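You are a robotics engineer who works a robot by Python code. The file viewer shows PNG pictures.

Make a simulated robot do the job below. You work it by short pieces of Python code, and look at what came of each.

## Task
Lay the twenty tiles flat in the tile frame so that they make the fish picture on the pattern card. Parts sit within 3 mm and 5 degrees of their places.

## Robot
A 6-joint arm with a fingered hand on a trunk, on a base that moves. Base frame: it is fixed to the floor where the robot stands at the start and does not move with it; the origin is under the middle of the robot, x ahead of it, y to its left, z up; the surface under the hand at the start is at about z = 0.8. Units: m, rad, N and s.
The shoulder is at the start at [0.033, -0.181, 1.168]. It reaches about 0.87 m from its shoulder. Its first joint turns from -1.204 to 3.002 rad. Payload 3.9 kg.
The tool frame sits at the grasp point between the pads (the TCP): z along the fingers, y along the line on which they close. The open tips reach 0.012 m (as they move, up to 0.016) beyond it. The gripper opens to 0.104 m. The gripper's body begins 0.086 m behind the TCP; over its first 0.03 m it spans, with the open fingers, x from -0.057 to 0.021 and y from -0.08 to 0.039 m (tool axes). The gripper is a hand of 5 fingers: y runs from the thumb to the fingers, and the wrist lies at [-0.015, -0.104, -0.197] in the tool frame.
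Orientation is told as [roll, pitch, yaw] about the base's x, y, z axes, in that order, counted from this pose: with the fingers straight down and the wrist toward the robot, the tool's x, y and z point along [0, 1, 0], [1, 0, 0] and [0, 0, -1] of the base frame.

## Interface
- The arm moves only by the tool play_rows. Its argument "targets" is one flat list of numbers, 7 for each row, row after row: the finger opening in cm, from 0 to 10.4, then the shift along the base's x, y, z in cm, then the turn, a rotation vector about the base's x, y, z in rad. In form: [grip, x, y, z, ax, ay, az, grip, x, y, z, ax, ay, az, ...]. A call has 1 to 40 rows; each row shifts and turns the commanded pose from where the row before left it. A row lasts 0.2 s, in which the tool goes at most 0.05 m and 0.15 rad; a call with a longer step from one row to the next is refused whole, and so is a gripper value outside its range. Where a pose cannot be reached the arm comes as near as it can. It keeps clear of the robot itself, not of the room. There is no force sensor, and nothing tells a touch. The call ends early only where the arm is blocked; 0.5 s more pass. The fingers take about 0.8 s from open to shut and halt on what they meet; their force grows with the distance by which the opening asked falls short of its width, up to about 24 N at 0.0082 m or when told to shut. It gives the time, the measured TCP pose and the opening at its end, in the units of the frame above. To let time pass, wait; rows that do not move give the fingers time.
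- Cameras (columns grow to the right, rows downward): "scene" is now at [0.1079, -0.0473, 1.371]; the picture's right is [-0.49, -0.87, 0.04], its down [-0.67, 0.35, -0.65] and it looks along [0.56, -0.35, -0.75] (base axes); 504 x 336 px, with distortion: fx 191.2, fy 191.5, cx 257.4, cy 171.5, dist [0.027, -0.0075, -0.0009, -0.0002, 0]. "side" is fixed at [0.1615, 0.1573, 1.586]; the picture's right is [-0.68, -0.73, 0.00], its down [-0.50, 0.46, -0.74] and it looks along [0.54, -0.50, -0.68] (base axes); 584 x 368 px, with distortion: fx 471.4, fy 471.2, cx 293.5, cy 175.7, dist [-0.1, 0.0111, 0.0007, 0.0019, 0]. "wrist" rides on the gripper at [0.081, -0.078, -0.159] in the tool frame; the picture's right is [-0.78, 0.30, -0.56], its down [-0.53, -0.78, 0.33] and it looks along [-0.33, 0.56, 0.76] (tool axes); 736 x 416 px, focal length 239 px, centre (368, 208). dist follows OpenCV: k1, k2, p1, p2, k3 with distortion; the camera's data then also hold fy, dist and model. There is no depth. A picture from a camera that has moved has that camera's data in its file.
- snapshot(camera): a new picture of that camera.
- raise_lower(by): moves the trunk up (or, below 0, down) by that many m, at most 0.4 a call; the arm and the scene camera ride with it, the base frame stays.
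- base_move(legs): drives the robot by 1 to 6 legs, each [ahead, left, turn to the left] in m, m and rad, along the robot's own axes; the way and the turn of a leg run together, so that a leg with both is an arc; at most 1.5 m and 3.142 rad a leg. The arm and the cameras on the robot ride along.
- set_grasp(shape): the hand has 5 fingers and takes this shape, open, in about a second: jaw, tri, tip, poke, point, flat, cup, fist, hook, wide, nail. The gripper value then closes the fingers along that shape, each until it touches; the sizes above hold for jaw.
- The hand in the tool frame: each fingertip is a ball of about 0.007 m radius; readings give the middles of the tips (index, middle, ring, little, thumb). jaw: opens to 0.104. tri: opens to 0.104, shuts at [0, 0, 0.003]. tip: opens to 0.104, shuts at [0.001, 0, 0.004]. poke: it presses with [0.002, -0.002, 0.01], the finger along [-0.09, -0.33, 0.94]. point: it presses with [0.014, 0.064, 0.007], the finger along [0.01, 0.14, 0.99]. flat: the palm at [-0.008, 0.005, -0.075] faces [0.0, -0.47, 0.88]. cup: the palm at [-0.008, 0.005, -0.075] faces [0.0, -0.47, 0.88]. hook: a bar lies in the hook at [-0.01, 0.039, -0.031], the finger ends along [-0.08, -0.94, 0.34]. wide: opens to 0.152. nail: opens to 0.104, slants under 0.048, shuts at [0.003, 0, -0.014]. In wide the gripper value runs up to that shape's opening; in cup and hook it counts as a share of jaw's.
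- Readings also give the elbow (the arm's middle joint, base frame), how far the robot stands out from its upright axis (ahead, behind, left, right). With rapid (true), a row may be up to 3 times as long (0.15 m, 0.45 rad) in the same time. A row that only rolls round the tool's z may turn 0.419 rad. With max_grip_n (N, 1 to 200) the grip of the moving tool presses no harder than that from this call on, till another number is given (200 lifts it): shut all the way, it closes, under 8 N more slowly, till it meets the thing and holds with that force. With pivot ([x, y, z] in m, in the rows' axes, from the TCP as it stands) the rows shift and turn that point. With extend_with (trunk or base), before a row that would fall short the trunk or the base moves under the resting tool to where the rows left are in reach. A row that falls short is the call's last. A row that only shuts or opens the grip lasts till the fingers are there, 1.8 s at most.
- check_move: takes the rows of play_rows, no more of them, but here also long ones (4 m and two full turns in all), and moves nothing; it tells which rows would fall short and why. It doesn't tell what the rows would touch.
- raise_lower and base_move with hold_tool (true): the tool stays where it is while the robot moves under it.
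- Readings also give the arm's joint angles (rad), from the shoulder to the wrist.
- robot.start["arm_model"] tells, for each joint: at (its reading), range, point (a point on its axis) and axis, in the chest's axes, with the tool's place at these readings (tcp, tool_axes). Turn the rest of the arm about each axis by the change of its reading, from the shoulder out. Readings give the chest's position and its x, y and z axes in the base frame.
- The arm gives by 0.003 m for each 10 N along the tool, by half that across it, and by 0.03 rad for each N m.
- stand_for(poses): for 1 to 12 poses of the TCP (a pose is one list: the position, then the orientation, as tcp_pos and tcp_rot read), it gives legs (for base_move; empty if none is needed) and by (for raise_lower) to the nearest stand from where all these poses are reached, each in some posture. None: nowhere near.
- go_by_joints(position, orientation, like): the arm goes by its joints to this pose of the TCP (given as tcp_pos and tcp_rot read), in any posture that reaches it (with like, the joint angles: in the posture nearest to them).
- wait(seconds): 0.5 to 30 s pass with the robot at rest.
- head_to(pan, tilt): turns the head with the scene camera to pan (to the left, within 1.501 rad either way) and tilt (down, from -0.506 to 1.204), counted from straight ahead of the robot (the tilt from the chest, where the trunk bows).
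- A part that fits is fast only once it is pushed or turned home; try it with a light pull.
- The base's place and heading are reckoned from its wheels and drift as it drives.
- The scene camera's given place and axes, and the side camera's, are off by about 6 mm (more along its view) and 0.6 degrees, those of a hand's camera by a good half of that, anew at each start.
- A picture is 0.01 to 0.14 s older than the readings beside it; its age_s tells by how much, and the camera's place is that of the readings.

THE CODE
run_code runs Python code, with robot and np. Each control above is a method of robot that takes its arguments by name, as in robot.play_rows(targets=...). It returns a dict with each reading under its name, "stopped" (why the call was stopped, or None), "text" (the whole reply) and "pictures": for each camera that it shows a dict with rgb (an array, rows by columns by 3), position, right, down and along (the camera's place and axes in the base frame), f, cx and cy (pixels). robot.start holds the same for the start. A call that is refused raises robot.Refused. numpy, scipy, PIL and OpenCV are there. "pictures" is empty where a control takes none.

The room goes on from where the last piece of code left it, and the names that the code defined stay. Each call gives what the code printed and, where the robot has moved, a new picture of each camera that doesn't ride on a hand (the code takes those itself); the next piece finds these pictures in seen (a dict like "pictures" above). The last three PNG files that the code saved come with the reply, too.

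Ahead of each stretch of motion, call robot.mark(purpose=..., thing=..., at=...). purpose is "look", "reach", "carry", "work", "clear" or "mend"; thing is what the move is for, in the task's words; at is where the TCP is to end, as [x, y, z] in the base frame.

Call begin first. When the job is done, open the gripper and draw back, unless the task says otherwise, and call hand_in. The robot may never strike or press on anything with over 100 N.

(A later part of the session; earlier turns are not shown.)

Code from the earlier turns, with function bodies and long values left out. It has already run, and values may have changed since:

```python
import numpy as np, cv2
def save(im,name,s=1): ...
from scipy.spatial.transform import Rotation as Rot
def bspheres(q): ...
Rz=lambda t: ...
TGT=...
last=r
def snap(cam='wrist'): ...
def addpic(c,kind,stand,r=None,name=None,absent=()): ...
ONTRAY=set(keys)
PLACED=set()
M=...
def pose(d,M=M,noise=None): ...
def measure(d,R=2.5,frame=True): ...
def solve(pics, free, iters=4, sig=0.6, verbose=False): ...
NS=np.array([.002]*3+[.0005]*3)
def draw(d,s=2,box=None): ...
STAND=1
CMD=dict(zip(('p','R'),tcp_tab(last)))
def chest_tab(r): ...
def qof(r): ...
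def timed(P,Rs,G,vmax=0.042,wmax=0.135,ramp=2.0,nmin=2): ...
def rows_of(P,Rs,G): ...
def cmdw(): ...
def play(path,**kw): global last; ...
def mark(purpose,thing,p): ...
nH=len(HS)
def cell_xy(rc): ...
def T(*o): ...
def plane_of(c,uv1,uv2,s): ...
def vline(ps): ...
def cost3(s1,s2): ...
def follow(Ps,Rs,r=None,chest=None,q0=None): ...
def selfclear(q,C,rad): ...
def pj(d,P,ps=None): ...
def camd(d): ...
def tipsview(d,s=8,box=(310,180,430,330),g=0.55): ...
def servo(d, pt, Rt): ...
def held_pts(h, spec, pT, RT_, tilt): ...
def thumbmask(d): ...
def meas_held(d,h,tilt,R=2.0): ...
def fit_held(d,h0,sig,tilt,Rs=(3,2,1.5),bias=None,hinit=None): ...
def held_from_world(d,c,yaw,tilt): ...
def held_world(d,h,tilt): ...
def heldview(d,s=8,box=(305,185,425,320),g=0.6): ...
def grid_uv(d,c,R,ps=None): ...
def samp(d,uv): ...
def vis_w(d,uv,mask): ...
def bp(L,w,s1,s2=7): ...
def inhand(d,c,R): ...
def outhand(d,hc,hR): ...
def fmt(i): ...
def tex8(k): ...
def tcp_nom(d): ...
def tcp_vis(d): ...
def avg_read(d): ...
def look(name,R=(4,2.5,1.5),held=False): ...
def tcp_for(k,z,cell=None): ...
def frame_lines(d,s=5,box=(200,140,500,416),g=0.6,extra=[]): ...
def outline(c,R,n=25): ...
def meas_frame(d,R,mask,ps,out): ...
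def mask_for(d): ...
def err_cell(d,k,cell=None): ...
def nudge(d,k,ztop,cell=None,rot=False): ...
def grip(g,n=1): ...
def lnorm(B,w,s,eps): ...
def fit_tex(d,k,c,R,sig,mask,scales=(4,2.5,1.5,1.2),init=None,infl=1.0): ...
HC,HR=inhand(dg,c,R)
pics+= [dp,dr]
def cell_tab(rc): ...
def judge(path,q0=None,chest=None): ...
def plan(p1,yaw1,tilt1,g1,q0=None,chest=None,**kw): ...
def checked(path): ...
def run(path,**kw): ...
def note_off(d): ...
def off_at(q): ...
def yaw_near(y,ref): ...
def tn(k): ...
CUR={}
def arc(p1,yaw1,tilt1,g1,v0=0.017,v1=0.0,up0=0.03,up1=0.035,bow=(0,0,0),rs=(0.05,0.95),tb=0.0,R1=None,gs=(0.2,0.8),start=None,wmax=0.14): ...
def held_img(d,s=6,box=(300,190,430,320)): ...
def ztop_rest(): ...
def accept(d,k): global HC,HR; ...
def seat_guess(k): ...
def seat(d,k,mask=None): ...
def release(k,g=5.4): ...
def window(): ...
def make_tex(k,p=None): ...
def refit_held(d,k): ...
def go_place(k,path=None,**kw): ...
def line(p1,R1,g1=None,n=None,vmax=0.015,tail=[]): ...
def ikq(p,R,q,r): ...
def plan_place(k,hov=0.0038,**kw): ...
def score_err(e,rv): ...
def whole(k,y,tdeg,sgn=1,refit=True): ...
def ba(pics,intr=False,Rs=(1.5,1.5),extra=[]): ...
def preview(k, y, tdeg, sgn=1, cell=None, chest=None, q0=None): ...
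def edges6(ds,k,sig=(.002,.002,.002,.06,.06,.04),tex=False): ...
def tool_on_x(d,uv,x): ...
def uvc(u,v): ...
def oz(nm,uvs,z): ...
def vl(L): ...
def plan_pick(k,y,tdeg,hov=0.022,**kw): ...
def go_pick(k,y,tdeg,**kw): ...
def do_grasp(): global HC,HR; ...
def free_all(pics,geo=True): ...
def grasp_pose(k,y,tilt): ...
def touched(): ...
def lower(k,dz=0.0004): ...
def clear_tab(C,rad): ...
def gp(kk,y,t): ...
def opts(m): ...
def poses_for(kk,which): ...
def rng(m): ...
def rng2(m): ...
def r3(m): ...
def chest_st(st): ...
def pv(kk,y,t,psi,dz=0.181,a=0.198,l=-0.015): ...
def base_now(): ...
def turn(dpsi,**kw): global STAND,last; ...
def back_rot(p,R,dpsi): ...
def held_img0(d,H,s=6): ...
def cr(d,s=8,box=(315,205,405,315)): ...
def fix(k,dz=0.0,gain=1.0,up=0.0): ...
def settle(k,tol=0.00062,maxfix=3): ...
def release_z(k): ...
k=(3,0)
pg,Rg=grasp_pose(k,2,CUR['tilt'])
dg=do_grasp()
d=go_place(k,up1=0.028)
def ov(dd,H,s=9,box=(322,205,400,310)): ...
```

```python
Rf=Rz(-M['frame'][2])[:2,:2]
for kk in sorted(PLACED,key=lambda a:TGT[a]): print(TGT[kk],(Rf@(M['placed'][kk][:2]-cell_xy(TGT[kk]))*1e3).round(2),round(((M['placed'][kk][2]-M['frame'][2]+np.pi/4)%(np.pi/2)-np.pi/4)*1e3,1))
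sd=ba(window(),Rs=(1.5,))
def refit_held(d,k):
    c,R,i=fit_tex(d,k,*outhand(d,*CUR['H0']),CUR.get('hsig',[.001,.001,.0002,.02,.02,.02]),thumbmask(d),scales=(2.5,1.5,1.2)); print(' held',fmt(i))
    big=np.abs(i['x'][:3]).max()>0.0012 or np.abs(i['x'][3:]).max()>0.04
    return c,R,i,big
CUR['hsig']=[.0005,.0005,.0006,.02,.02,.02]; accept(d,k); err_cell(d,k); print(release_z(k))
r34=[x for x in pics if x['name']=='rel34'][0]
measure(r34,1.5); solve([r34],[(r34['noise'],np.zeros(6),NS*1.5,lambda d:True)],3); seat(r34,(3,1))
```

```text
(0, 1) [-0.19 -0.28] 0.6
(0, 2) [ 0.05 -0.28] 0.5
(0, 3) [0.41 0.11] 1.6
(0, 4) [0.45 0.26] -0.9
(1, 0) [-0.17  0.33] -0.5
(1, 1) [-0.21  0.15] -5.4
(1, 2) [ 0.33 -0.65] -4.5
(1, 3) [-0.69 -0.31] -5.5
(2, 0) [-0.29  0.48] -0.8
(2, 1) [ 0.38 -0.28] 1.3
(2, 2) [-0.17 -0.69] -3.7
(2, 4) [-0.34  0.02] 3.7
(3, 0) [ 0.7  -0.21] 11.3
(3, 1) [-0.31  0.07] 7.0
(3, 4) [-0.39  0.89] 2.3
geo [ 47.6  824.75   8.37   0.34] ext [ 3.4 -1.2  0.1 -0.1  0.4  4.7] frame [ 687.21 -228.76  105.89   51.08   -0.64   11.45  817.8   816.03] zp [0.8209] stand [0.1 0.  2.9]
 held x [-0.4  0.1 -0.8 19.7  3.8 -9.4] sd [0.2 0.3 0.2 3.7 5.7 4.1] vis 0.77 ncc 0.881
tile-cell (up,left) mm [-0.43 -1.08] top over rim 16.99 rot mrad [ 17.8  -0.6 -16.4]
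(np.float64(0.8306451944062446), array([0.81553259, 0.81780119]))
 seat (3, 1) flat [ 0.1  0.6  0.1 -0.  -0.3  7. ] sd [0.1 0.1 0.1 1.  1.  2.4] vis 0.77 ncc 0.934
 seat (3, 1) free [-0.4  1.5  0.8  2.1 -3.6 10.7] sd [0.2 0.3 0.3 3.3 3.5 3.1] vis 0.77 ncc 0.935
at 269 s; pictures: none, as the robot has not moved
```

```python
def accept(d,k):
    global HC,HR
    c,R,i,big=refit_held(d,k)
    if i['ncc']>0.8: HC,HR=inhand(d,c+Rz(M['frame'][2])@np.array(CUR.get('bias',[0,0,0])),R)
    return big
CUR['bias']=[0,0.00035,0]; accept(d,k)
s=settle(k); print('score',s); save(held_img(CUR['at'],8),'a.png')
if s<0.00062: d=release(k)
```

```text
held x [-0.4  0.1 -0.8 19.7  3.8 -9.4] sd [0.2 0.3 0.2 3.7 5.7 4.1] vis 0.77 ncc 0.881
t 270.1 stopped None read-cmd mm [-2.6 -0.   4.2] mrad [ 2. -1. -3.] grip 0.0422 tips [[-0.3, 28.7, 4.7], [-0.7, -30.4, 3.7]] chest z 1.3517
at33 n 580 res 0.098 noise [-1.5 -1.  -1.2  0.2  0.4 -0.8] vis-cmd [-2.3 -0.3  3.1] [ 0.4 -1.9 -3.2]
 held x [-0.5  0.1 -0.8 18.7  3.  -4.1] sd [0.2 0.3 0.2 3.9 5.9 3.9] vis 0.76 ncc 0.88
tile-cell (up,left) mm [-0.5   0.39] top over rim 13.03 rot mrad [19.1 -0.9  5.8]
score 0.0004971807689817602
t 271.4 stopped None read-cmd mm [-2.6 -0.   4.4] mrad [ 2. -1. -3.] grip 0.0542 tips [[-0.4, 34.2, 3.8], [-0.2, -35.1, 2.2]] chest z 1.3517
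rel33 n 580 res 0.105 noise [-1.6 -0.1 -1.2  0.1  0.4 -0.7] vis-cmd [-2.3 -0.3  3.3] [ 0.2 -1.  -3.3]
 seat (3, 0) flat [ 0.7 -0.5  0.   0.2 -0.2 -5.4] sd [0.1 0.1 0.1 1.  1.  3.4] vis 0.78 ncc 0.912
 seat (3, 0) free [-0.4  1.6  1.5 12.5 -2.9 -1.2] sd [0.4 0.6 0.4 4.  6.5 3.7] vis 0.78 ncc 0.915
 edges [ 0.4  -0.11]
at 271 s; pictures: scene, side, a.png
```

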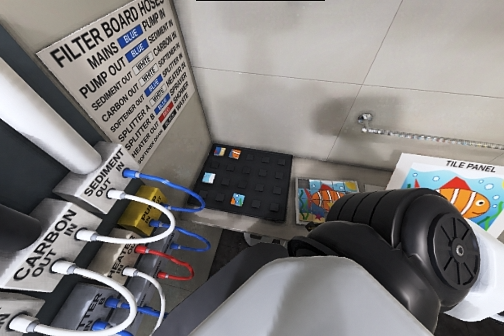

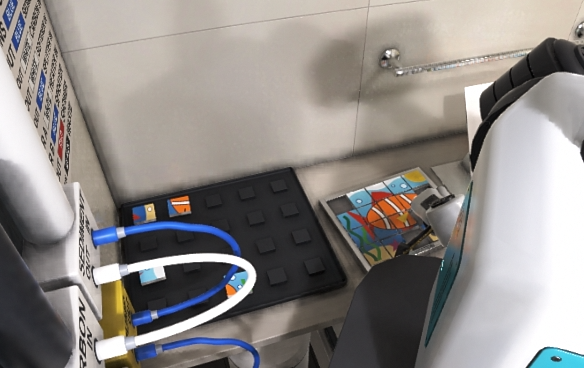

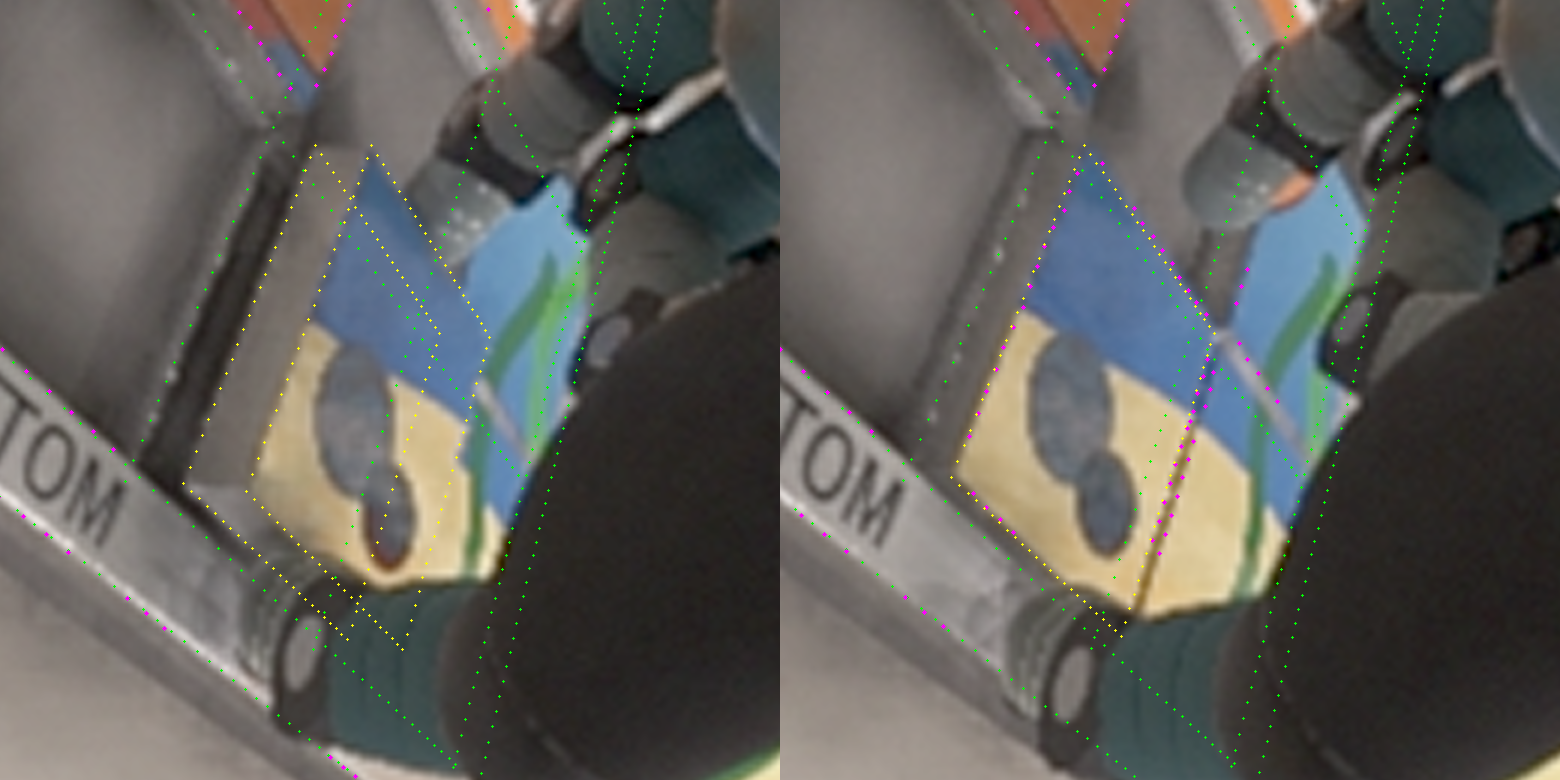

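```python
CUR.update(wall=1,sgn=1,bias=[0,0,0],hsig=[.0006,.0006,.0005,.02,.02,.02]); k=(0,0)
for t in (-24,-26,-28,-30): preview(k,1,t)
path=plan_pick(k,1,-28,v0=0.010,up0=0.02); checked(path)
Q,E,cl=follow(path['P'],path['R']); print({a:(v*1e3).round(0)[-8:] for a,v in cl.items() if a in ('left','back','hose')}, Q[:4,0])
pg,Rg=grasp_pose(k,1,np.radians(-28)); Q2,E2,cl2=follow(np.array([pg,pg-[0,0,0.004]]),np.array([Rg,Rg]),q0=Q[-1]); print(Q2.round(2),E2,{a:(v*1e3).round(0) for a,v in cl2.items()})
rows,_,_=rows_of(np.vstack([path['P'],pg-[0,0,0.004]]),np.concatenate([path['R'],[Rg]]),np.r_[path['G'],5.65]); print(robot.check_move(targets=rows)['text'])
```

```text
(0, 0) 1 -24 -- | q[-0.97  0.57  2.   -0.47 -1.14  1.35] env table 112 q2 0.52 cam 56
(0, 0) 1 -26 -- | q[-0.94  0.54  1.99 -0.49 -1.17  1.3 ] env table 108 q2 0.49 cam 55
(0, 0) 1 -28 q[ 0.86  0.13  0.34  0.58 -0.46 -1.33] env left 4 q2 0.41 cam 56 | q[-0.92  0.51  1.98 -0.51 -1.2   1.25] env table 105 q2 0.46 cam 53
(0, 0) 1 -30 q[ 0.8   0.12  0.45  0.5  -0.46 -1.27] env left 4 q2 0.38 cam 54 | q[-0.89  0.48  1.97 -0.53 -1.22  1.2 ] env table 102 q2 0.43 cam 52
plan {'bow': (0, 0, 0), 'rs': (0.03, 0.97), 'tb': 0} bad 0 rows 20 {'back': 27, 'left': 7, 'hose': 76, 'rail': 206, 'card': 85, 'table': 104, 'q2': 178, 'cam': 2} qend [ 0.72  0.14  0.67  0.44 -0.62 -1.15]
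{'back': array([97., 83., 70., 55., 41., 33., 28., 26.]), 'left': array([188., 150., 113.,  77.,  44.,  24.,  12.,   7.]), 'hose': array([111., 116., 111., 104.,  93.,  91.,  82.,  75.])} [-1.03561319 -1.01617482 -0.96700628 -0.88340001]
[[ 0.86  0.13  0.34  0.57 -0.46 -1.33]
 [ 0.88  0.13  0.3   0.6  -0.44 -1.36]] [0.00014687 0.00484418] {'back': array([28., 28.]), 'left': array([4., 5.]), 'hose': array([66., 65.]), 'rail': array([388., 390.]), 'card': array([452., 454.]), 'table': array([145., 142.]), 'q2': array([408., 412.]), 'cam': array([56., 57.])}
every row is in reach
fingertips at the last pose, as now bent (base frame): [[0.92, -0.054, 0.822], [0.888, -0.083, 0.87], [0.896, -0.091, 0.887], [0.902, -0.095, 0.899], [0.891, -0.116, 0.82]]
at 271 s; pictures: scene, side
```

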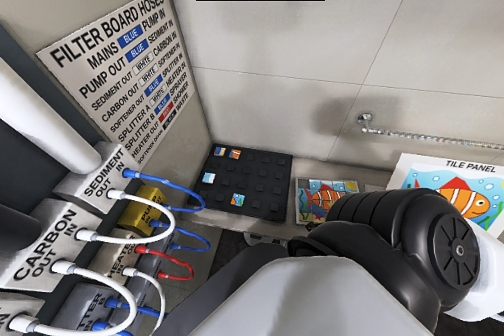

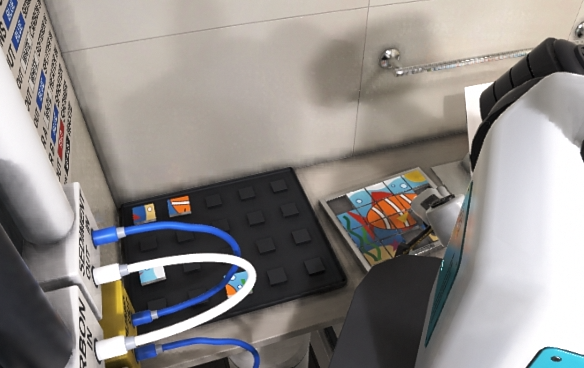

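```python
d=go_pick(k,1,-30,v0=0.010,up0=0.025); save(draw(d,2),'b.png'); sd=ba(window(),Rs=(1.5,))
pg,Rg=grasp_pose(k,1,CUR['tilt']); print('to grasp',((pg-tcp_vis(d)[0])*1e3).round(1),(Rot.from_matrix(Rg@tcp_vis(d)[1].T).as_rotvec()*1e3).round(1))
pc,Rc=servo(d,pg-[0,0,0.0002],Rg); pth=line(pc,Rc,vmax=0.012,tail=[0.0]); print(robot.check_move(targets=rows_of(pth['P'],pth['R'],pth['G'])[0])['text'][:200]); print(follow(pth['P'],pth['R'])[:2])
```

```text
plan {'bow': (0, 0, 0), 'rs': (0.03, 0.97), 'tb': 0} bad 0 rows 20 {'back': 29, 'left': 7, 'hose': 76, 'rail': 205, 'card': 85, 'table': 104, 'q2': 166, 'cam': 2} qend [ 0.69  0.13  0.7   0.4  -0.59 -1.14]
t 276.5 stopped None read-cmd mm [-2.4 -1.2  3.2] mrad [-3.  1. -9.] grip 0.0561 tips [[0.2, 35.2, 3.9], [0.0, -36.6, 2.5]] chest z 1.3504
hov00 n 192 res 0.072 noise [-1.  -0.4 -1.   0.6  0.2  0.2] vis-cmd [-2.2 -1.6  3.5] [-6.   1.1 -9.7]
to grasp mm [  0.5   3.9 -22.7]
geo [ 47.65 824.64   8.39   0.31] ext [ 3.3 -1.2 -0.1 -0.2  0.4  4.7] frame [ 687.11 -228.91  106.02   51.09   -0.68   11.48  817.71  815.96] zp [0.8209] stand [0.1 0.1 2.6]
to grasp [  0.4   3.9 -22.8] [ 5.4 -1.4 10. ]
every row is in reach
fingertips at the last pose, as now bent (base frame): [[0.923, -0.052, 0.822], [0.89, -0.081, 0.869], [0.898, -0.09, 0.884], [0.902, -0.095, 0.896], [0.894, -0.117, 0.82]]
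(array([[ 0.69639885,  0.13042583,  0.68342611,  0.41568436, -0.5806971 , -1.15439489],
       [ 0.72910493,  0.12914189,  0.60083081,  0.45467063, -0.5354094 , -1.20494286],
       [ 0.7779197 ,  0.12881068,  0.48922319,  0.51436517, -0.48060286, -1.27951774],
       [ 0.8040665 ,  0.12931325,  0.43406919,  0.54704837, -0.45643571, -1.31931339],
       [ 0.8040665 ,  0.12931325,  0.43406919,  0.54704837, -0.45643571, -1.31931339]]), array([0.00001479, 0.000012  , 0.00005366, 0.00001231, 0.00001231]))
at 277 s; pictures: scene, side, b.png
```

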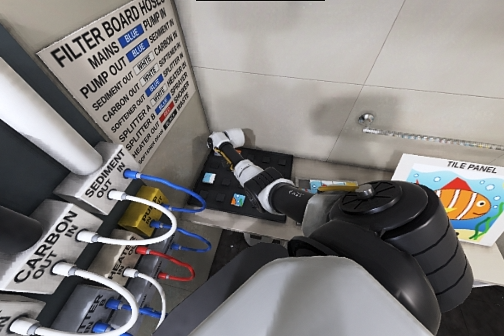

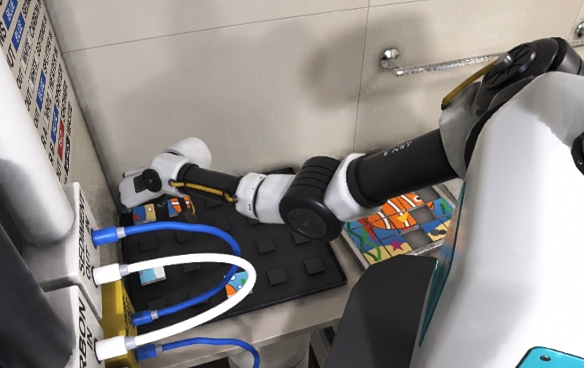

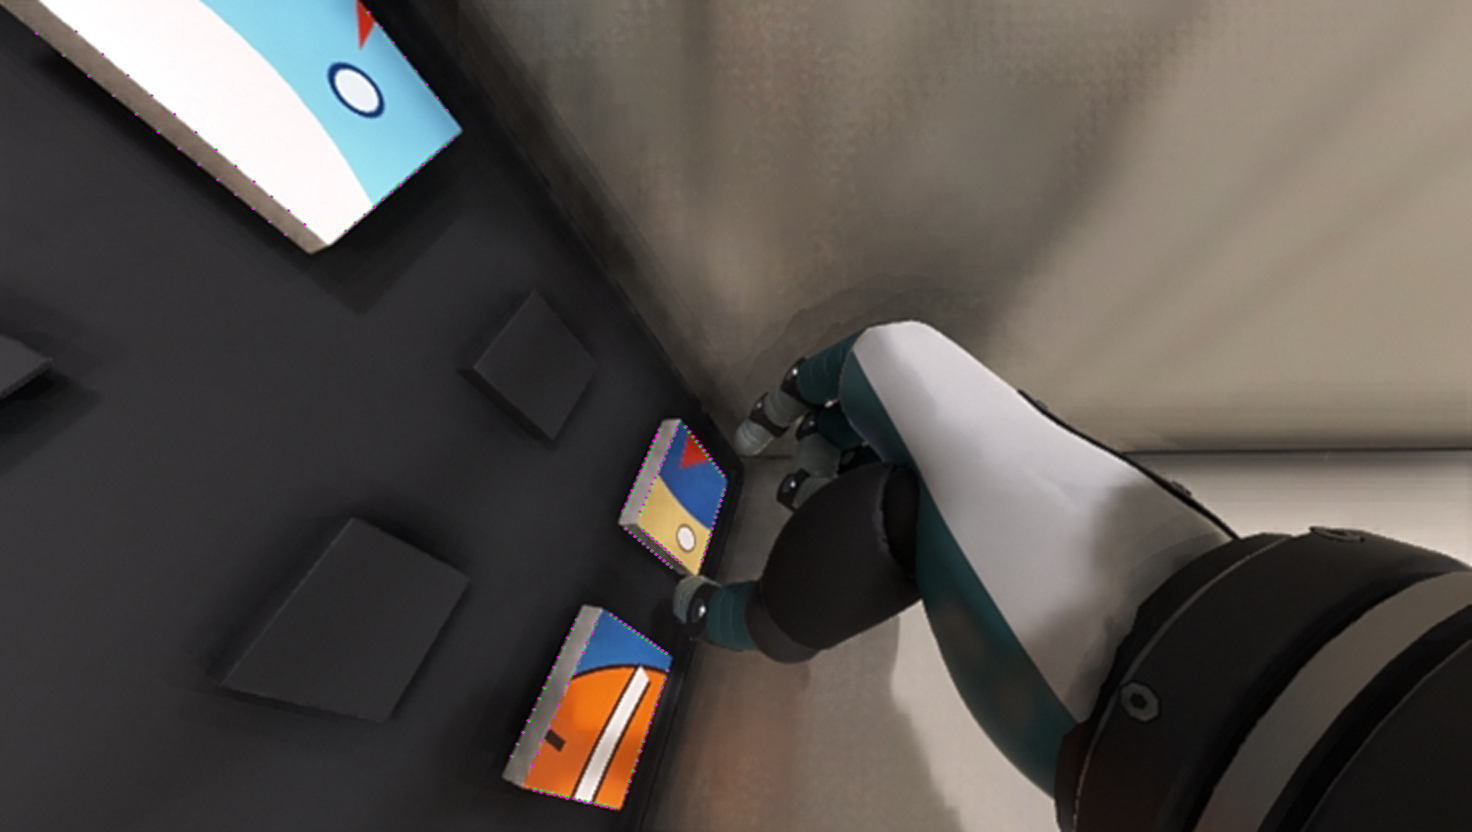

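```python
dg=do_grasp(); d=go_place(k); print('big',CUR['big'],release_z(k)); save(np.hstack([ov(dg,CUR['H0']),ov(d,CUR['H0'])]),'a.png')
for sig in ([.001,.001,.0002,.02,.02,.02],[.002,.002,.002,.03,.03,.03]):
    c,R,i=fit_tex(d,k,*outhand(d,*CUR['H0']),sig,thumbmask(d),scales=(2.5,1.5,1.2)); print(fmt(i))
edges6(window(),(3,0))
```

```text
t 278.9 stopped None read-cmd mm [-1.  -0.9  2.8] mrad [ 1. -1. -1.] grip 0.0411 tips [[-0.1, 28.3, 4.2], [0.4, -30.0, 3.0]] chest z 1.3504
grip00 n 77 res 0.063 noise [-0.2  0.2 -1.8 -0.3 -0.6 -0.2] vis-cmd [-1.2 -1.6  3. ] [ 0.3 -0.7 -4.2]
grip fit x [ 0.9 -1.1 -0.   3.4 -0.5 -8.5] sd [0.3 0.1 0.2 3.  3.1 3.4] vis 0.78 ncc 0.908 HC [-2.1 -0.5 -0.1] sep 58.3 tips under top [3.4 5.2]
plan {'bow': (0, 0, 0), 'rs': (0.03, 0.97), 'tb': 0} bad 0 rows 19 {'back': 27, 'left': 2, 'hose': 70, 'rail': 223, 'card': 133, 'table': 106, 'q2': 135, 'cam': 2} qend [-0.93  0.48  1.99 -0.59 -1.21  1.24]
t 284.1 stopped None read-cmd mm [-0.6 -1.4  5.1] mrad [0. 0. 1.] grip 0.0403 tips [[-0.1, 28.3, 4.2], [0.4, -30.0, 3.0]] chest z 1.3502
over32 n 583 res 0.095 noise [ 0.2 -1.5 -0.7 -0.3 -0.2 -0.7] vis-cmd [-1.5 -1.4  3.3] [-0.   0.1  0.9]
 held x [-0.1  0.  -0.5  1.7 -7.9  7.2] sd [0.2 0.3 0.2 5.6 5.1 5.1] vis 0.78 ncc 0.884
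tile-cell (up,left) mm [ 0.21 -1.27] top over rim 18.61 rot mrad [ 0.8 -7.9  8.2]
big False (np.float64(0.8326967300847155), array([0.82090316, 0.81770933]))
x [-0.4  0.4 -0.2  0.4 -8.9  6.1] sd [0.2 0.3 0.2 5.6 5.2 5.1] vis 0.78 ncc 0.883
x [ 0.2 -0.5 -0.8  1.5 -7.   7.3] sd [0.3 0.5 0.3 5.6 5.4 5.2] vis 0.78 ncc 0.884
(3, 0) (3, 3) edges6 [ 0.3 -0.1  0.1  6.1 -3.4 -2.1] sd [ 0.8  1.2  0.9  7.1 10.1 11.4] views 1
at 284 s; pictures: scene, side, a.png
```

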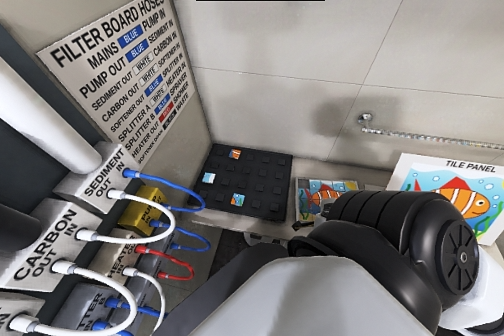

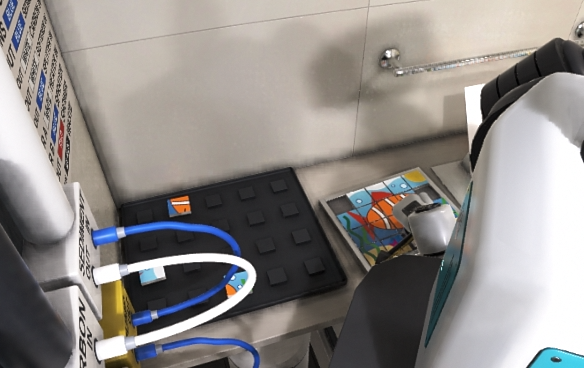

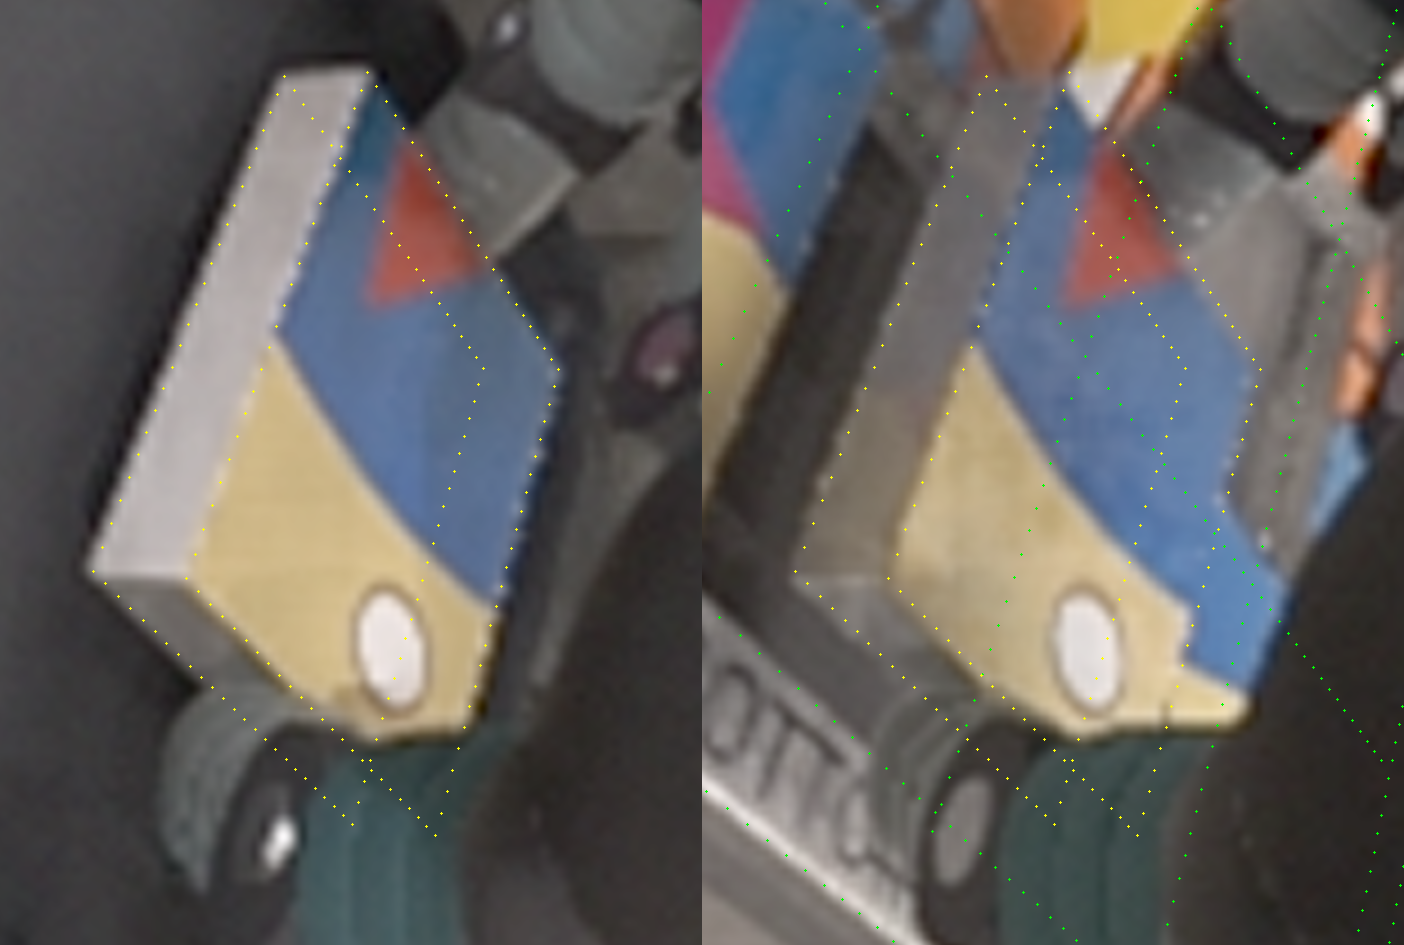

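```python
s=settle(k); print('score',s); save(held_img(CUR['at'],8),'a.png')
if s<0.00062: d=release(k)
```

```text
t 285.0 stopped None read-cmd mm [-3.2 -1.   3.4] mrad [ 1.  1. -5.] grip 0.0403 tips [[-0.1, 28.3, 4.2], [0.4, -30.0, 3.0]] chest z 1.3502
at32 n 557 res 0.096 noise [ 0.1 -1.   0.4  1.2  0.4  0.3] vis-cmd [-1.8 -0.9  3.3] [ 1.1  1.2 -3.2]
 held x [-0.1  0.  -0.4  0.6 -9.7  6. ] sd [0.2 0.3 0.2 5.5 5.3 5.1] vis 0.78 ncc 0.88
tile-cell (up,left) mm [-0.31  0.5 ] top over rim 15.34 rot mrad [ 0.8 -8.7 -2.4]
score 0.0005035541806522539
t 286.3 stopped None read-cmd mm [-3.1 -1.   3.6] mrad [ 1. -1. -5.] grip 0.0555 tips [[-0.1, 34.3, 3.6], [0.2, -36.6, 2.8]] chest z 1.3502
rel32 n 557 res 0.093 noise [ 0.3 -0.2  0.5  1.2  0.4  0.2] vis-cmd [-1.7 -0.9  3.4] [ 1.5  0.9 -3.1]
 seat (0, 0) flat [ 0.8  0.2  0.1  0.  -0.1  1.6] sd [0.1 0.1 0.1 1.  1.  2.3] vis 0.8 ncc 0.91
 seat (0, 0) free [ 0.2  1.3  0.9 -1.1 -6.6  1.4] sd [0.2 0.4 0.3 5.1 4.5 4.3] vis 0.79 ncc 0.913
 edges [0.62 0.24]
at 286 s; pictures: scene, side, a.png
```

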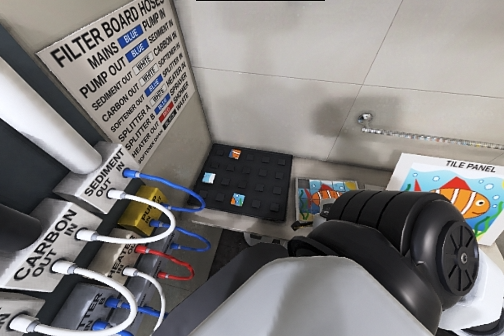

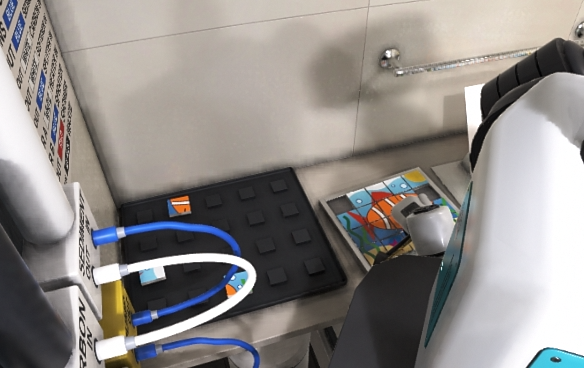

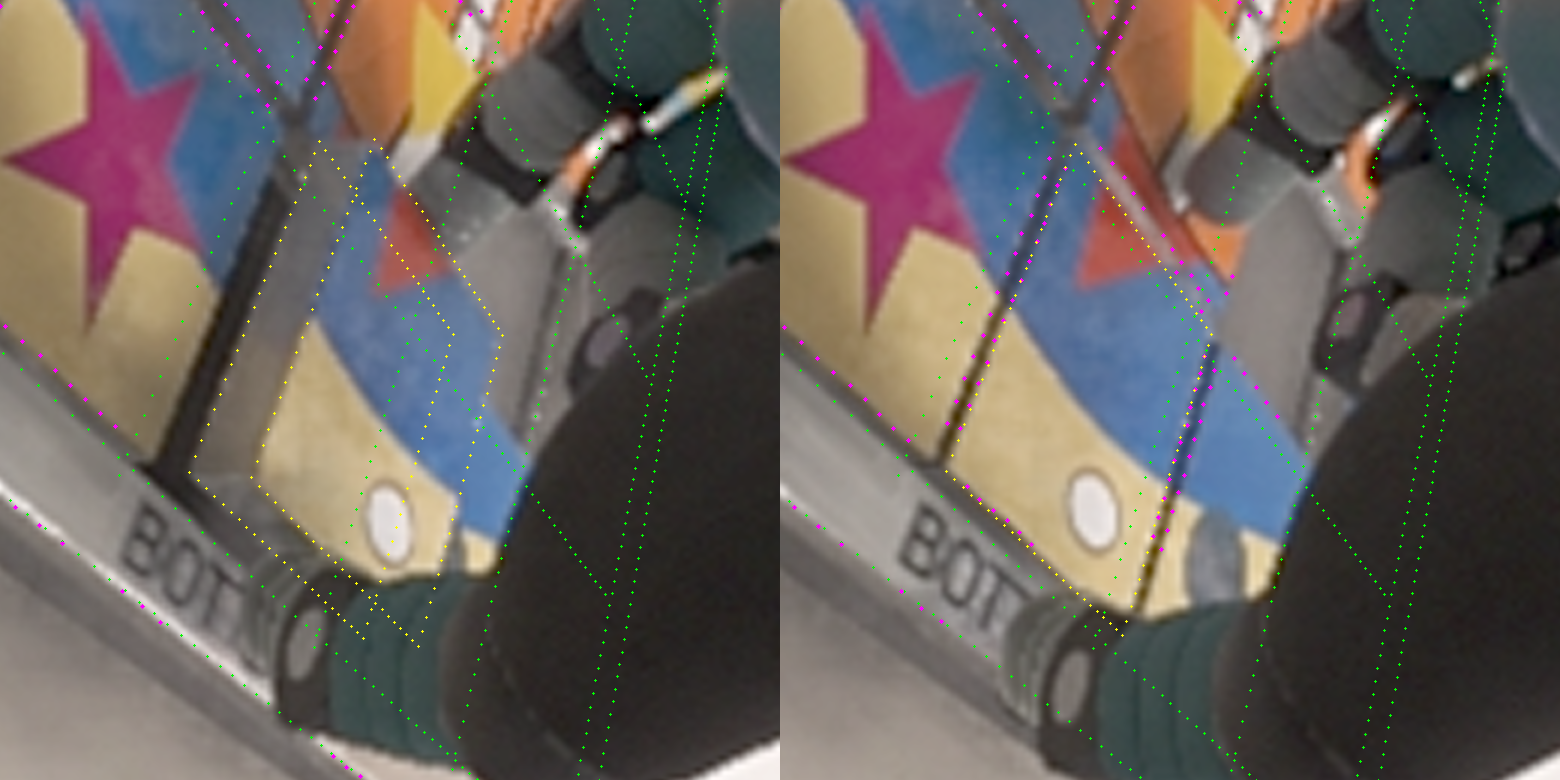

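```python
print(base_now())
for psi in (1.0,1.05,1.1):
    for t in (4,8,12): pv((2,0),1,t,psi)
    for t in (-6,-4,-2): pv((0,1),0,t,psi)
for psi in (0.55,0.58,0.61,0.64):
    for t in (-6,-4,-2): pv((0,1),0,t,psi)
```

```text
(array([ 0.19981017, -0.01406613,  0.        ]), np.float64(0.887014534862995))
1.0 (2, 0) 1 4 q[ 0.4   0.2   1.2   0.71 -1.13 -0.78] env left 5 q2 0.35 cam 19 | q[ 0.02  0.83  1.2   1.19 -1.91 -2.48] env back 9 q2 0.79 cam 83
1.0 (2, 0) 1 8 q[ 0.44  0.22  1.13  0.78 -1.16 -0.79] env left 5 q2 0.39 cam 18 | q[ 0.06  0.79  1.18  1.1  -1.96 -2.45] env back 10 q2 0.76 cam 82
1.0 (2, 0) 1 12 q[ 0.49  0.24  1.05  0.85 -1.19 -0.81] env left 5 q2 0.42 cam 17 | --
1.0 (0, 1) 0 -6 q[ 0.64  0.15  0.58 -0.59 -0.97  1.21] env left 6 q2 0.38 cam 52 | --
1.0 (0, 1) 0 -4 q[ 0.61  0.16  0.64 -0.56 -0.96  1.2 ] env back 7 q2 0.38 cam 52 | --
1.0 (0, 1) 0 -2 q[ 0.58  0.17  0.69 -0.53 -0.95  1.2 ] env back 7 q2 0.38 cam 52 | --
1.05 (2, 0) 1 4 q[ 0.35  0.26  1.25  0.74 -1.12 -0.73] env left 5 q2 0.40 cam 20 | q[-0.09  0.91  1.24  1.32 -1.83 -2.45] env back 9 q2 0.87 cam 82
1.05 (2, 0) 1 8 q[ 0.38  0.28  1.19  0.82 -1.15 -0.74] env left 5 q2 0.43 cam 18 | q[-0.05  0.87  1.23  1.23 -1.89 -2.41] env back 10 q2 0.83 cam 82
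1.05 (2, 0) 1 12 q[ 0.43  0.3   1.11  0.89 -1.17 -0.76] env left 5 q2 0.46 cam 17 | q[-0.01  0.83  1.21  1.13 -1.95 -2.39] env back 12 q2 0.78 cam 81
1.05 (0, 1) 0 -6 q[ 0.58  0.2   0.68 -0.53 -1.01  1.2 ] env left 6 q2 0.41 cam 52 | --
1.05 (0, 1) 0 -4 q[ 0.55  0.21  0.72 -0.5  -1.    1.2 ] env back 7 q2 0.41 cam 52 | --
1.05 (0, 1) 0 -2 q[ 0.52  0.21  0.77 -0.47 -0.99  1.2 ] env back 7 q2 0.41 cam 52 | --
1.1 (2, 0) 1 4 q[ 0.29  0.32  1.3   0.78 -1.09 -0.69] env left 5 q2 0.45 cam 20 | q[-0.21  0.99  1.27  1.44 -1.74 -2.43] env back 9 q2 0.94 cam 82
1.1 (2, 0) 1 8 q[ 0.33  0.34  1.24  0.86 -1.12 -0.7 ] env left 5 q2 0.47 cam 19 | q[-0.17  0.95  1.26  1.35 -1.81 -2.39] env back 10 q2 0.90 cam 81
1.1 (2, 0) 1 12 q[ 0.37  0.35  1.17  0.94 -1.15 -0.72] env left 5 q2 0.50 cam 17 | q[-0.12  0.9   1.24  1.26 -1.87 -2.35] env back 12 q2 0.86 cam 81
1.1 (0, 1) 0 -6 q[ 0.52  0.25  0.76 -0.47 -1.05  1.2 ] env left 6 q2 0.44 cam 52 | --
1.1 (0, 1) 0 -4 q[ 0.49  0.26  0.8  -0.45 -1.04  1.2 ] env back 7 q2 0.44 cam 52 | --
1.1 (0, 1) 0 -2 q[ 0.46  0.26  0.84 -0.42 -1.03  1.21] env back 7 q2 0.44 cam 52 | --
0.55 (0, 1) 0 -6 -- | q[-0.5   1.16  1.55  1.94 -0.84 -1.65] env card 25 q2 1.11 cam 65
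0.55 (0, 1) 0 -4 -- | q[-0.46  1.14  1.53  1.91 -0.9  -1.62] env card 22 q2 1.09 cam 64
0.55 (0, 1) 0 -2 -- | q[-0.42  1.11  1.5   1.88 -0.97 -1.59] env card 19 q2 1.06 cam 63
0.58 (0, 1) 0 -6 -- | q[-0.58  1.22  1.55  2.06 -0.77 -1.7 ] env card 25 q2 1.17 cam 67
0.58 (0, 1) 0 -4 -- | q[-0.54  1.19  1.53  2.02 -0.83 -1.67] env card 22 q2 1.14 cam 65
0.58 (0, 1) 0 -2 -- | q[-0.5   1.17  1.51  1.98 -0.9  -1.63] env card 19 q2 1.12 cam 65
0.61 (0, 1) 0 -6 -- | q[-0.66  1.28  1.54  2.19 -0.7  -1.78] env card 25 q2 1.23 cam 69
0.61 (0, 1) 0 -4 -- | q[-0.62  1.25  1.52  2.14 -0.77 -1.73] env card 22 q2 1.20 cam 67
0.61 (0, 1) 0 -2 -- | q[-0.58  1.22  1.5   2.09 -0.83 -1.69] env card 18 q2 1.17 cam 66
0.64 (0, 1) 0 -6 -- | q[-0.74  1.33  1.52  2.35 -0.65 -1.89] env card 25 q2 1.28 cam 71
0.64 (0, 1) 0 -4 -- | q[-0.7   1.31  1.51  2.28 -0.71 -1.82] env card 22 q2 1.26 cam 69
0.64 (0, 1) 0 -2 -- | q[-0.66  1.28  1.5   2.22 -0.77 -1.76] env card 18 q2 1.23 cam 68
at 286 s; pictures: none, as the robot has not moved
```

```python
PSI3=1.07; k=(2,0); CUR.update(wall=1,sgn=1,hsig=[.0008,.0008,.0003,.02,.02,.02]); tilt=np.radians(8); dpsi=PSI3-base_now()[1]
pg,Rg=grasp_pose(k,1,tilt); p,R=back_rot(pg+[0.001,-0.011,0.031],Rg,dpsi)
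path=plan(p,np.pi/2+M['tile'][k][2]-dpsi,tilt,5.7,R1=R,up1=0.012,v0=0.012); CUR.update(k=k,y=1,tilt=tilt)
mark('reach',tn(k),pg); run(path); r=turn(dpsi)
d=look('hov20',R=(7,5,3,2,1.5)); save(draw(d,2),'b.png')
print('to grasp mm',((pg-tcp_vis(d)[0])*1e3).round(1))
```

```text
plan {'bow': (0, 0, 0), 'rs': (0.03, 0.97), 'tb': 0} bad 0 rows 16 {'back': 100, 'left': 112, 'hose': 135, 'rail': 226, 'card': 133, 'table': 103, 'q2': 418, 'cam': 2} qend [ 0.33  0.35  1.35  0.85 -1.21 -0.65]
t 290.6 stopped None read-cmd mm [-0.2 -1.4  3.7] mrad [ 1.  0. -5.] grip 0.0583 tips [[-0.7, 34.9, 3.4], [0.2, -36.6, 2.8]] chest z 1.3514
ride check mrad [-4.  -0.2  1.2]
t 291.9 stopped None base (array([ 0.1984125 , -0.01792184,  0.        ]), np.float64(1.070837436667354)) q [ 0.304  0.354  1.401  0.836 -1.223 -0.611] chest z 1.3525
hov20 n 114 res 0.05 noise [-0.6  0.2  0.  -1.3 -0.2 -0.6] vis-cmd [-1.9 -2.   2.4] [-3.4  0.3 -3.5]
to grasp mm [  1.7  12.7 -34.2]
at 292 s; pictures: scene, side, b.png
```

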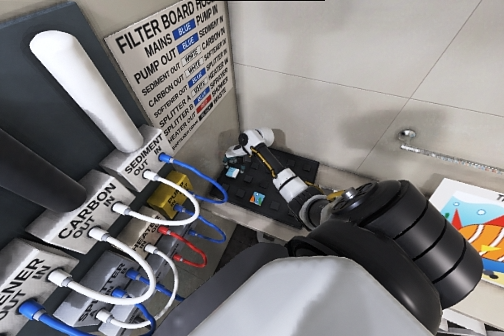

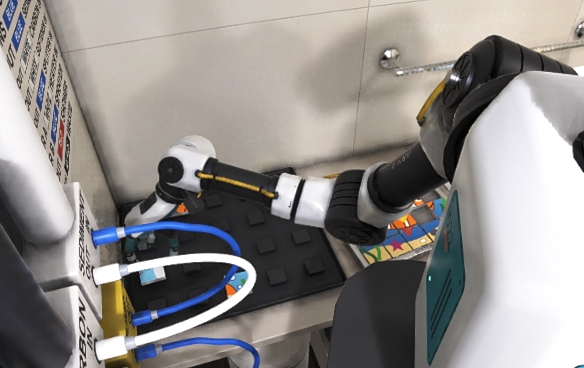

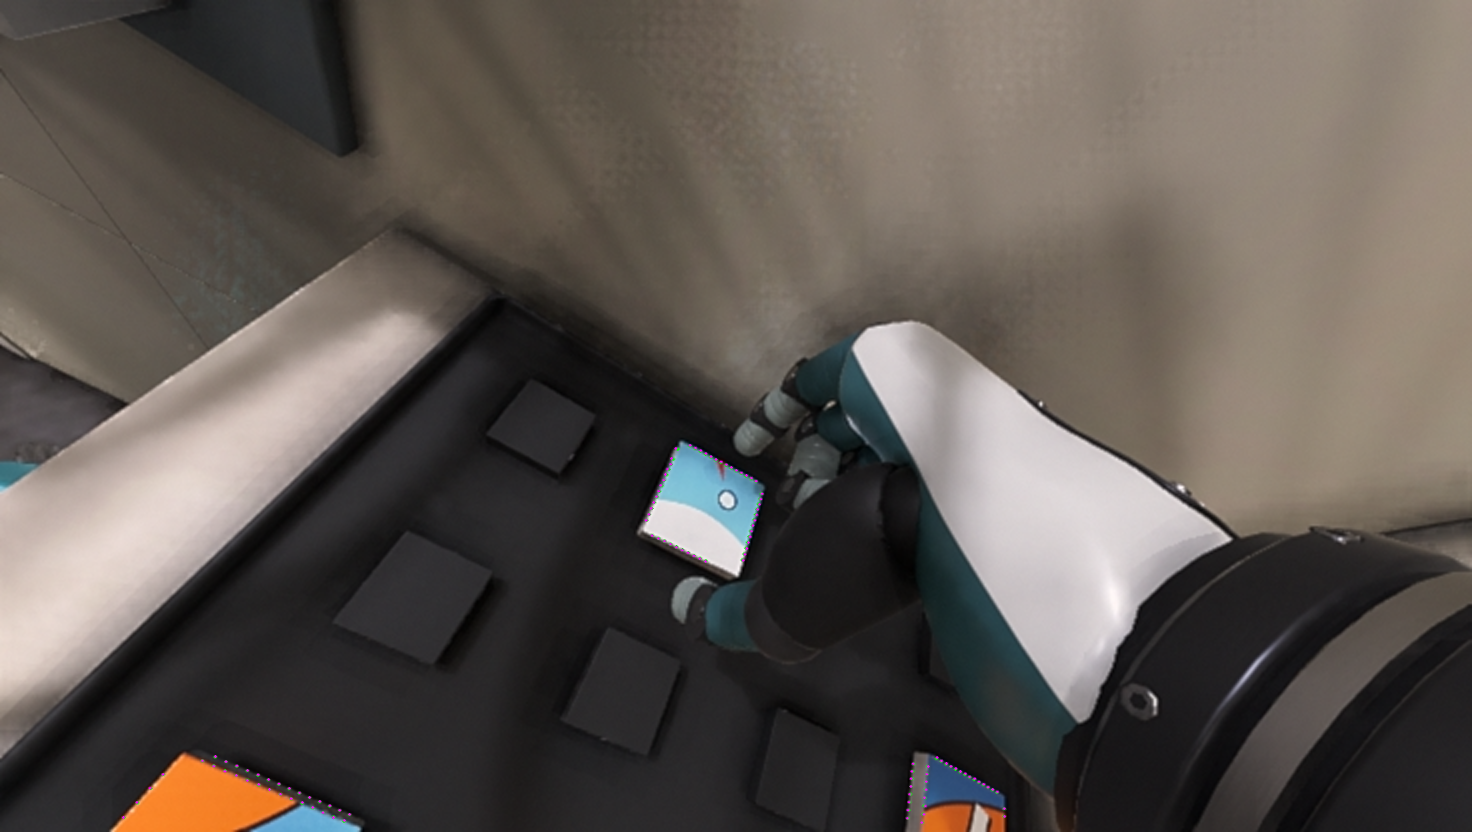

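```python
def curve(p1,R1,vmax=0.012,tail=[0.0],h=0.88):
    p0,R0=cmdw(); s=np.linspace(0,1,61)[:,None]; c=np.r_[p1[:2],p1[2]+(p0[2]-p1[2])*h]
    P=(1-s)**2*p0+2*s*(1-s)*c+s*s*p1; rv=Rot.from_matrix(R1@R0.T).as_rotvec(); Rs=Rot.from_rotvec(np.minimum(1,1.5*s)*rv).as_matrix()@R0
    P,Rs,G=timed(P,Rs,np.full(61,CMD['g']),vmax=vmax,ramp=1.5,nmin=2)
    for g in tail: P=np.vstack([P,P[-1]]); Rs=np.concatenate([Rs,Rs[-1:]]); G=np.r_[G,g]
    return dict(P=P,R=Rs,G=G)
def do_grasp(lim=0.008):
    global HC,HR
    k=CUR['k']; d=CUR['hov']; make_tex(k,pics)
    pg,Rg=grasp_pose(k,CUR['y'],CUR['tilt']); pc,Rc=servo(d,pg-[0,0,0.0003],Rg); assert np.linalg.norm((pc-cmdw()[0])[:2])<lim
    r=play(curve(pc,Rc,vmax=0.011),max_grip_n=6); ONTRAY.discard(k)
    dg=look('grip%d%d'%k,R=(2.5,1.5),held=True); CUR['dg']=dg; note_off(dg)
    t=M['tile'][k]; c,R,i=fit_tex(dg,k,np.r_[t[:2],M['geo'][1]],Rz(t[2]),[.003,.003,.0002,.004,.004,.05],thumbmask(dg)); HC,HR=inhand(dg,c,R); CUR['H0']=(HC.copy(),HR.copy())
    ft=np.array(r['fingertips']); sep=ft[0,1]-ft[4,1]; pv,Rv=tcp_vis(dg)
    print('grip fit',fmt(i),'HC',(HC*1e3).round(1),'sep',round(sep*1e3,1),'tips under top',((c[2]-(pv+ft[[0,4]]@Rv.T)[:,2])*1e3).round(1))
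    assert 0.055<sep<0.063 and i['ncc']>0.5
    return dg
pics.append(d); CUR['hov']=d; sd=ba(window(),Rs=(1.5,)); note_off(d)
dg=do_grasp(0.016)
sp=snap('side'); dside=addpic(sp,'side',STAND,last,name='si1'); C,rad=bspheres(qof(last)[None]); cp,cR=chest_tab(last); Cw=C[0]@cR.T+cp
ps=pose(dside); uv=pj(dside,Cw,ps); dep=(Cw-ps[0])@ps[1][:,2]; S=5; im=cv2.resize(sp['rgb'],None,fx=S,fy=S,interpolation=cv2.INTER_CUBIC).copy()
for (u,v),dd,r_ in zip(uv,dep,rad): cv2.circle(im,(int((u+.5)*S),int((v+.5)*S)),int(r_/dd*sp['f']*S),(255,0,0),1)
save(im[110*S:300*S,100*S:330*S],'a.png')
path=plan_place(k); Q,E,cl=follow(path['P'],path['R']); print((cl['back']*1e3).round(0))
C,rad=bspheres(Q[-1:]); Cw=C[0]@cR.T+cp; j=np.argsort(-(Cw[:,0]+rad))[:4]; print(j,nH,Cw[j].round(3),rad[j])
```

```text
geo [ 47.68 824.97   8.51   0.26] ext [ 3.3 -1.5  0.1 -0.1  0.4  4.7] frame [ 687.13 -228.92  106.1    51.02   -0.62   11.59  817.63  816.02] zp [0.821] stand [-1.2 -0.2  2.6]
t 294.8 stopped None read-cmd mm [ 0.7 -2.   1.9] mrad [-7. -0. -7.] grip 0.0416 tips [[0.0, 27.8, 4.3], [0.3, -31.2, 3.3]] chest z 1.3516
grip20 n 9 res 0.067 noise [-0.  -0.1 -0.2  0.1 -0.1  0. ] vis-cmd [ 0.1 -2.3  2.2] [-6.1  0.3 -7.4]
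grip fit x [-0.1 -2.7  0.1  3.1 -2.4 -0.8] sd [0.1 0.1 0.2 3.6 3.9 3.9] vis 0.74 ncc 0.954 HC [ 1.3 -1.6 -0.7] sep 59.0 tips under top [4.1 5.1]
plan {'bow': (-0.03, 0, 0), 'rs': (0.03, 0.97), 'tb': 0} bad 0 rows 17 {'back': 5, 'left': 3, 'hose': 99, 'rail': 81, 'card': 203, 'table': 166, 'q2': 459, 'cam': 10} qend [-0.07  0.91  1.22  1.29 -1.91 -2.4 ]
[131. 131. 124. 113. 100.  88.  75.  64.  53.  43.  33.  25.  17.  11.   8.   5.   4.   4.   4.   4.]
[22 21 35 23] 25 [[ 0.875 -0.058  1.046]
 [ 0.857 -0.063  1.023]
 [ 0.839 -0.04   1.032]
 [ 0.845 -0.168  1.007]] [0.038 0.04  0.04  0.024]
at 295 s; pictures: scene, side, a.png
```

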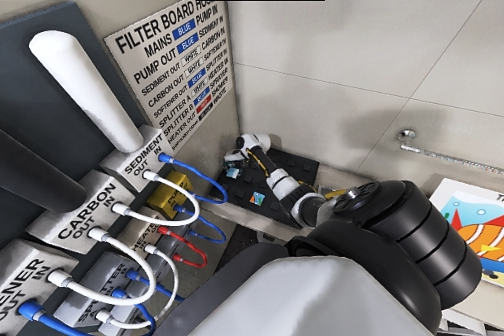

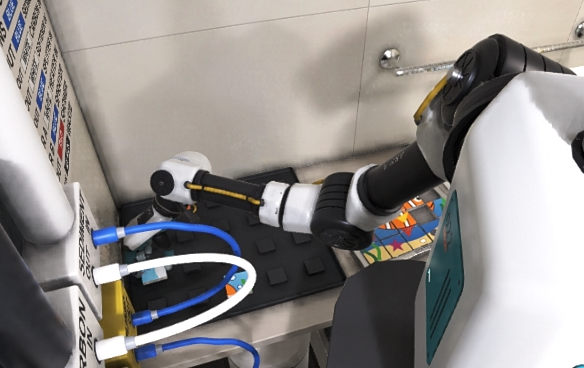

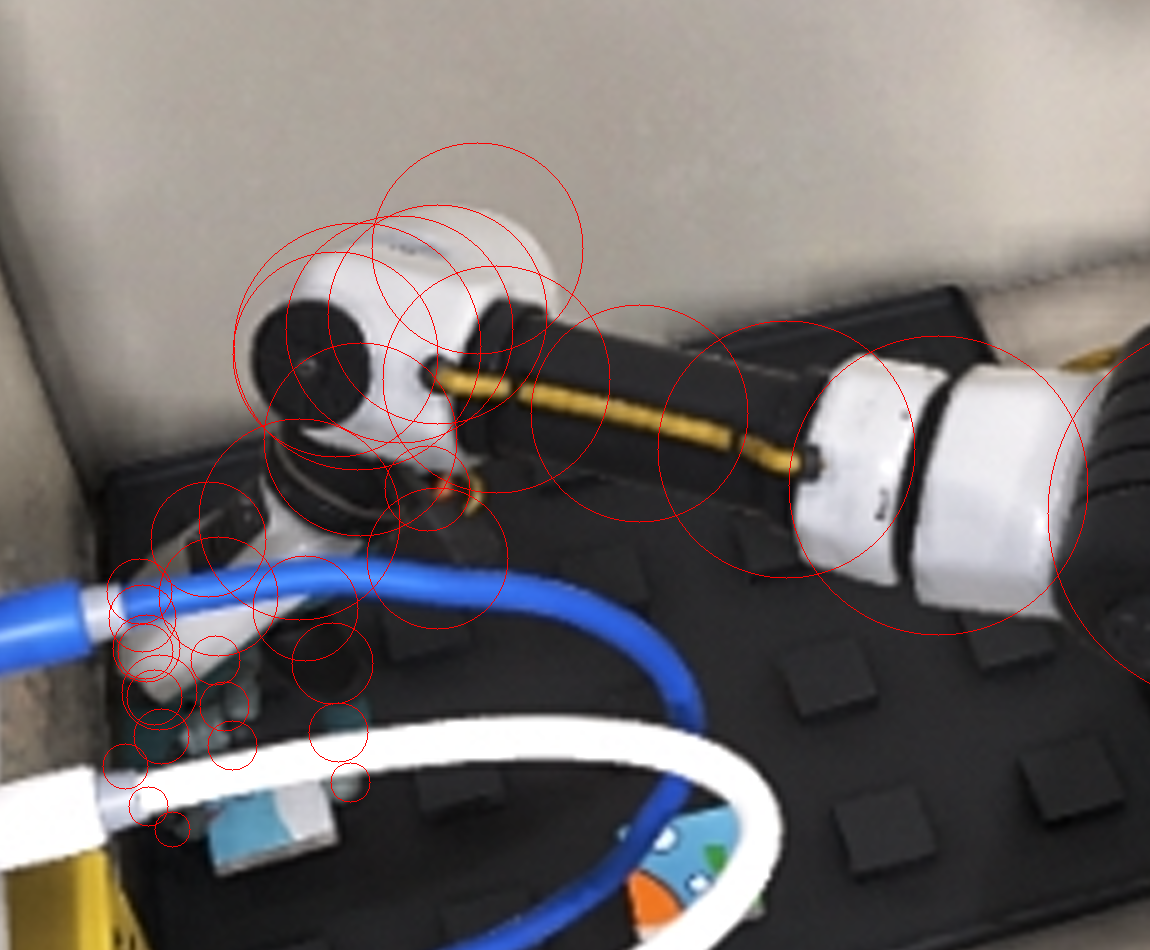

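```python
d=go_place(k,path); print('big',CUR['big'],release_z(k)); sd=ba(window(),Rs=(1.5,)); accept(d,k); err_cell(d,k); save(held_img(d),'a.png'); save(draw(d,2),'b.png')
```

```text
t 299.7 stopped None read-cmd mm [-0.5 -2.   3.5] mrad [ 3.  2. -9.] grip 0.0417 tips [[-1.8, 27.5, 3.5], [1.1, -31.2, 3.3]] chest z 1.3515
over00 n 870 res 0.098 noise [-0.9 -0.4  1.8  0.8  0.1 -0.9] vis-cmd [ 0.7 -1.7  2.5] [ 1.6  1.5 -4.8]
 held x [  0.2  -0.2   0.1   9.7  16.  -34.5] sd [ 0.2  0.1  0.3 14.  10.1  7.4] vis 0.74 ncc 0.91
tile-cell (up,left) mm [ 2.03 -1.24] top over rim 19.26 rot mrad [ 13.   16.2 -39.3]
big False (np.float64(0.8339695734763932), array([0.82096062, 0.81762881]))
geo [ 47.73 825.08   8.55   0.23] ext [ 3.1 -1.4  0.2 -0.1  0.3  4.7] frame [ 687.31 -228.79  105.14   51.03   -0.66   11.61  817.77  816.11] zp [0.8211] stand [-0.1 -0.3  3.2]
 held x [  0.1  -0.2   0.1   9.7  17.3 -35.4] sd [ 0.2  0.1  0.3 13.7 10.1  7.1] vis 0.74 ncc 0.91
tile-cell (up,left) mm [ 2.09 -1.23] top over rim 19.21 rot mrad [ 13.3  17.2 -40.2]
at 300 s; pictures: scene, side, a.png, b.png
```

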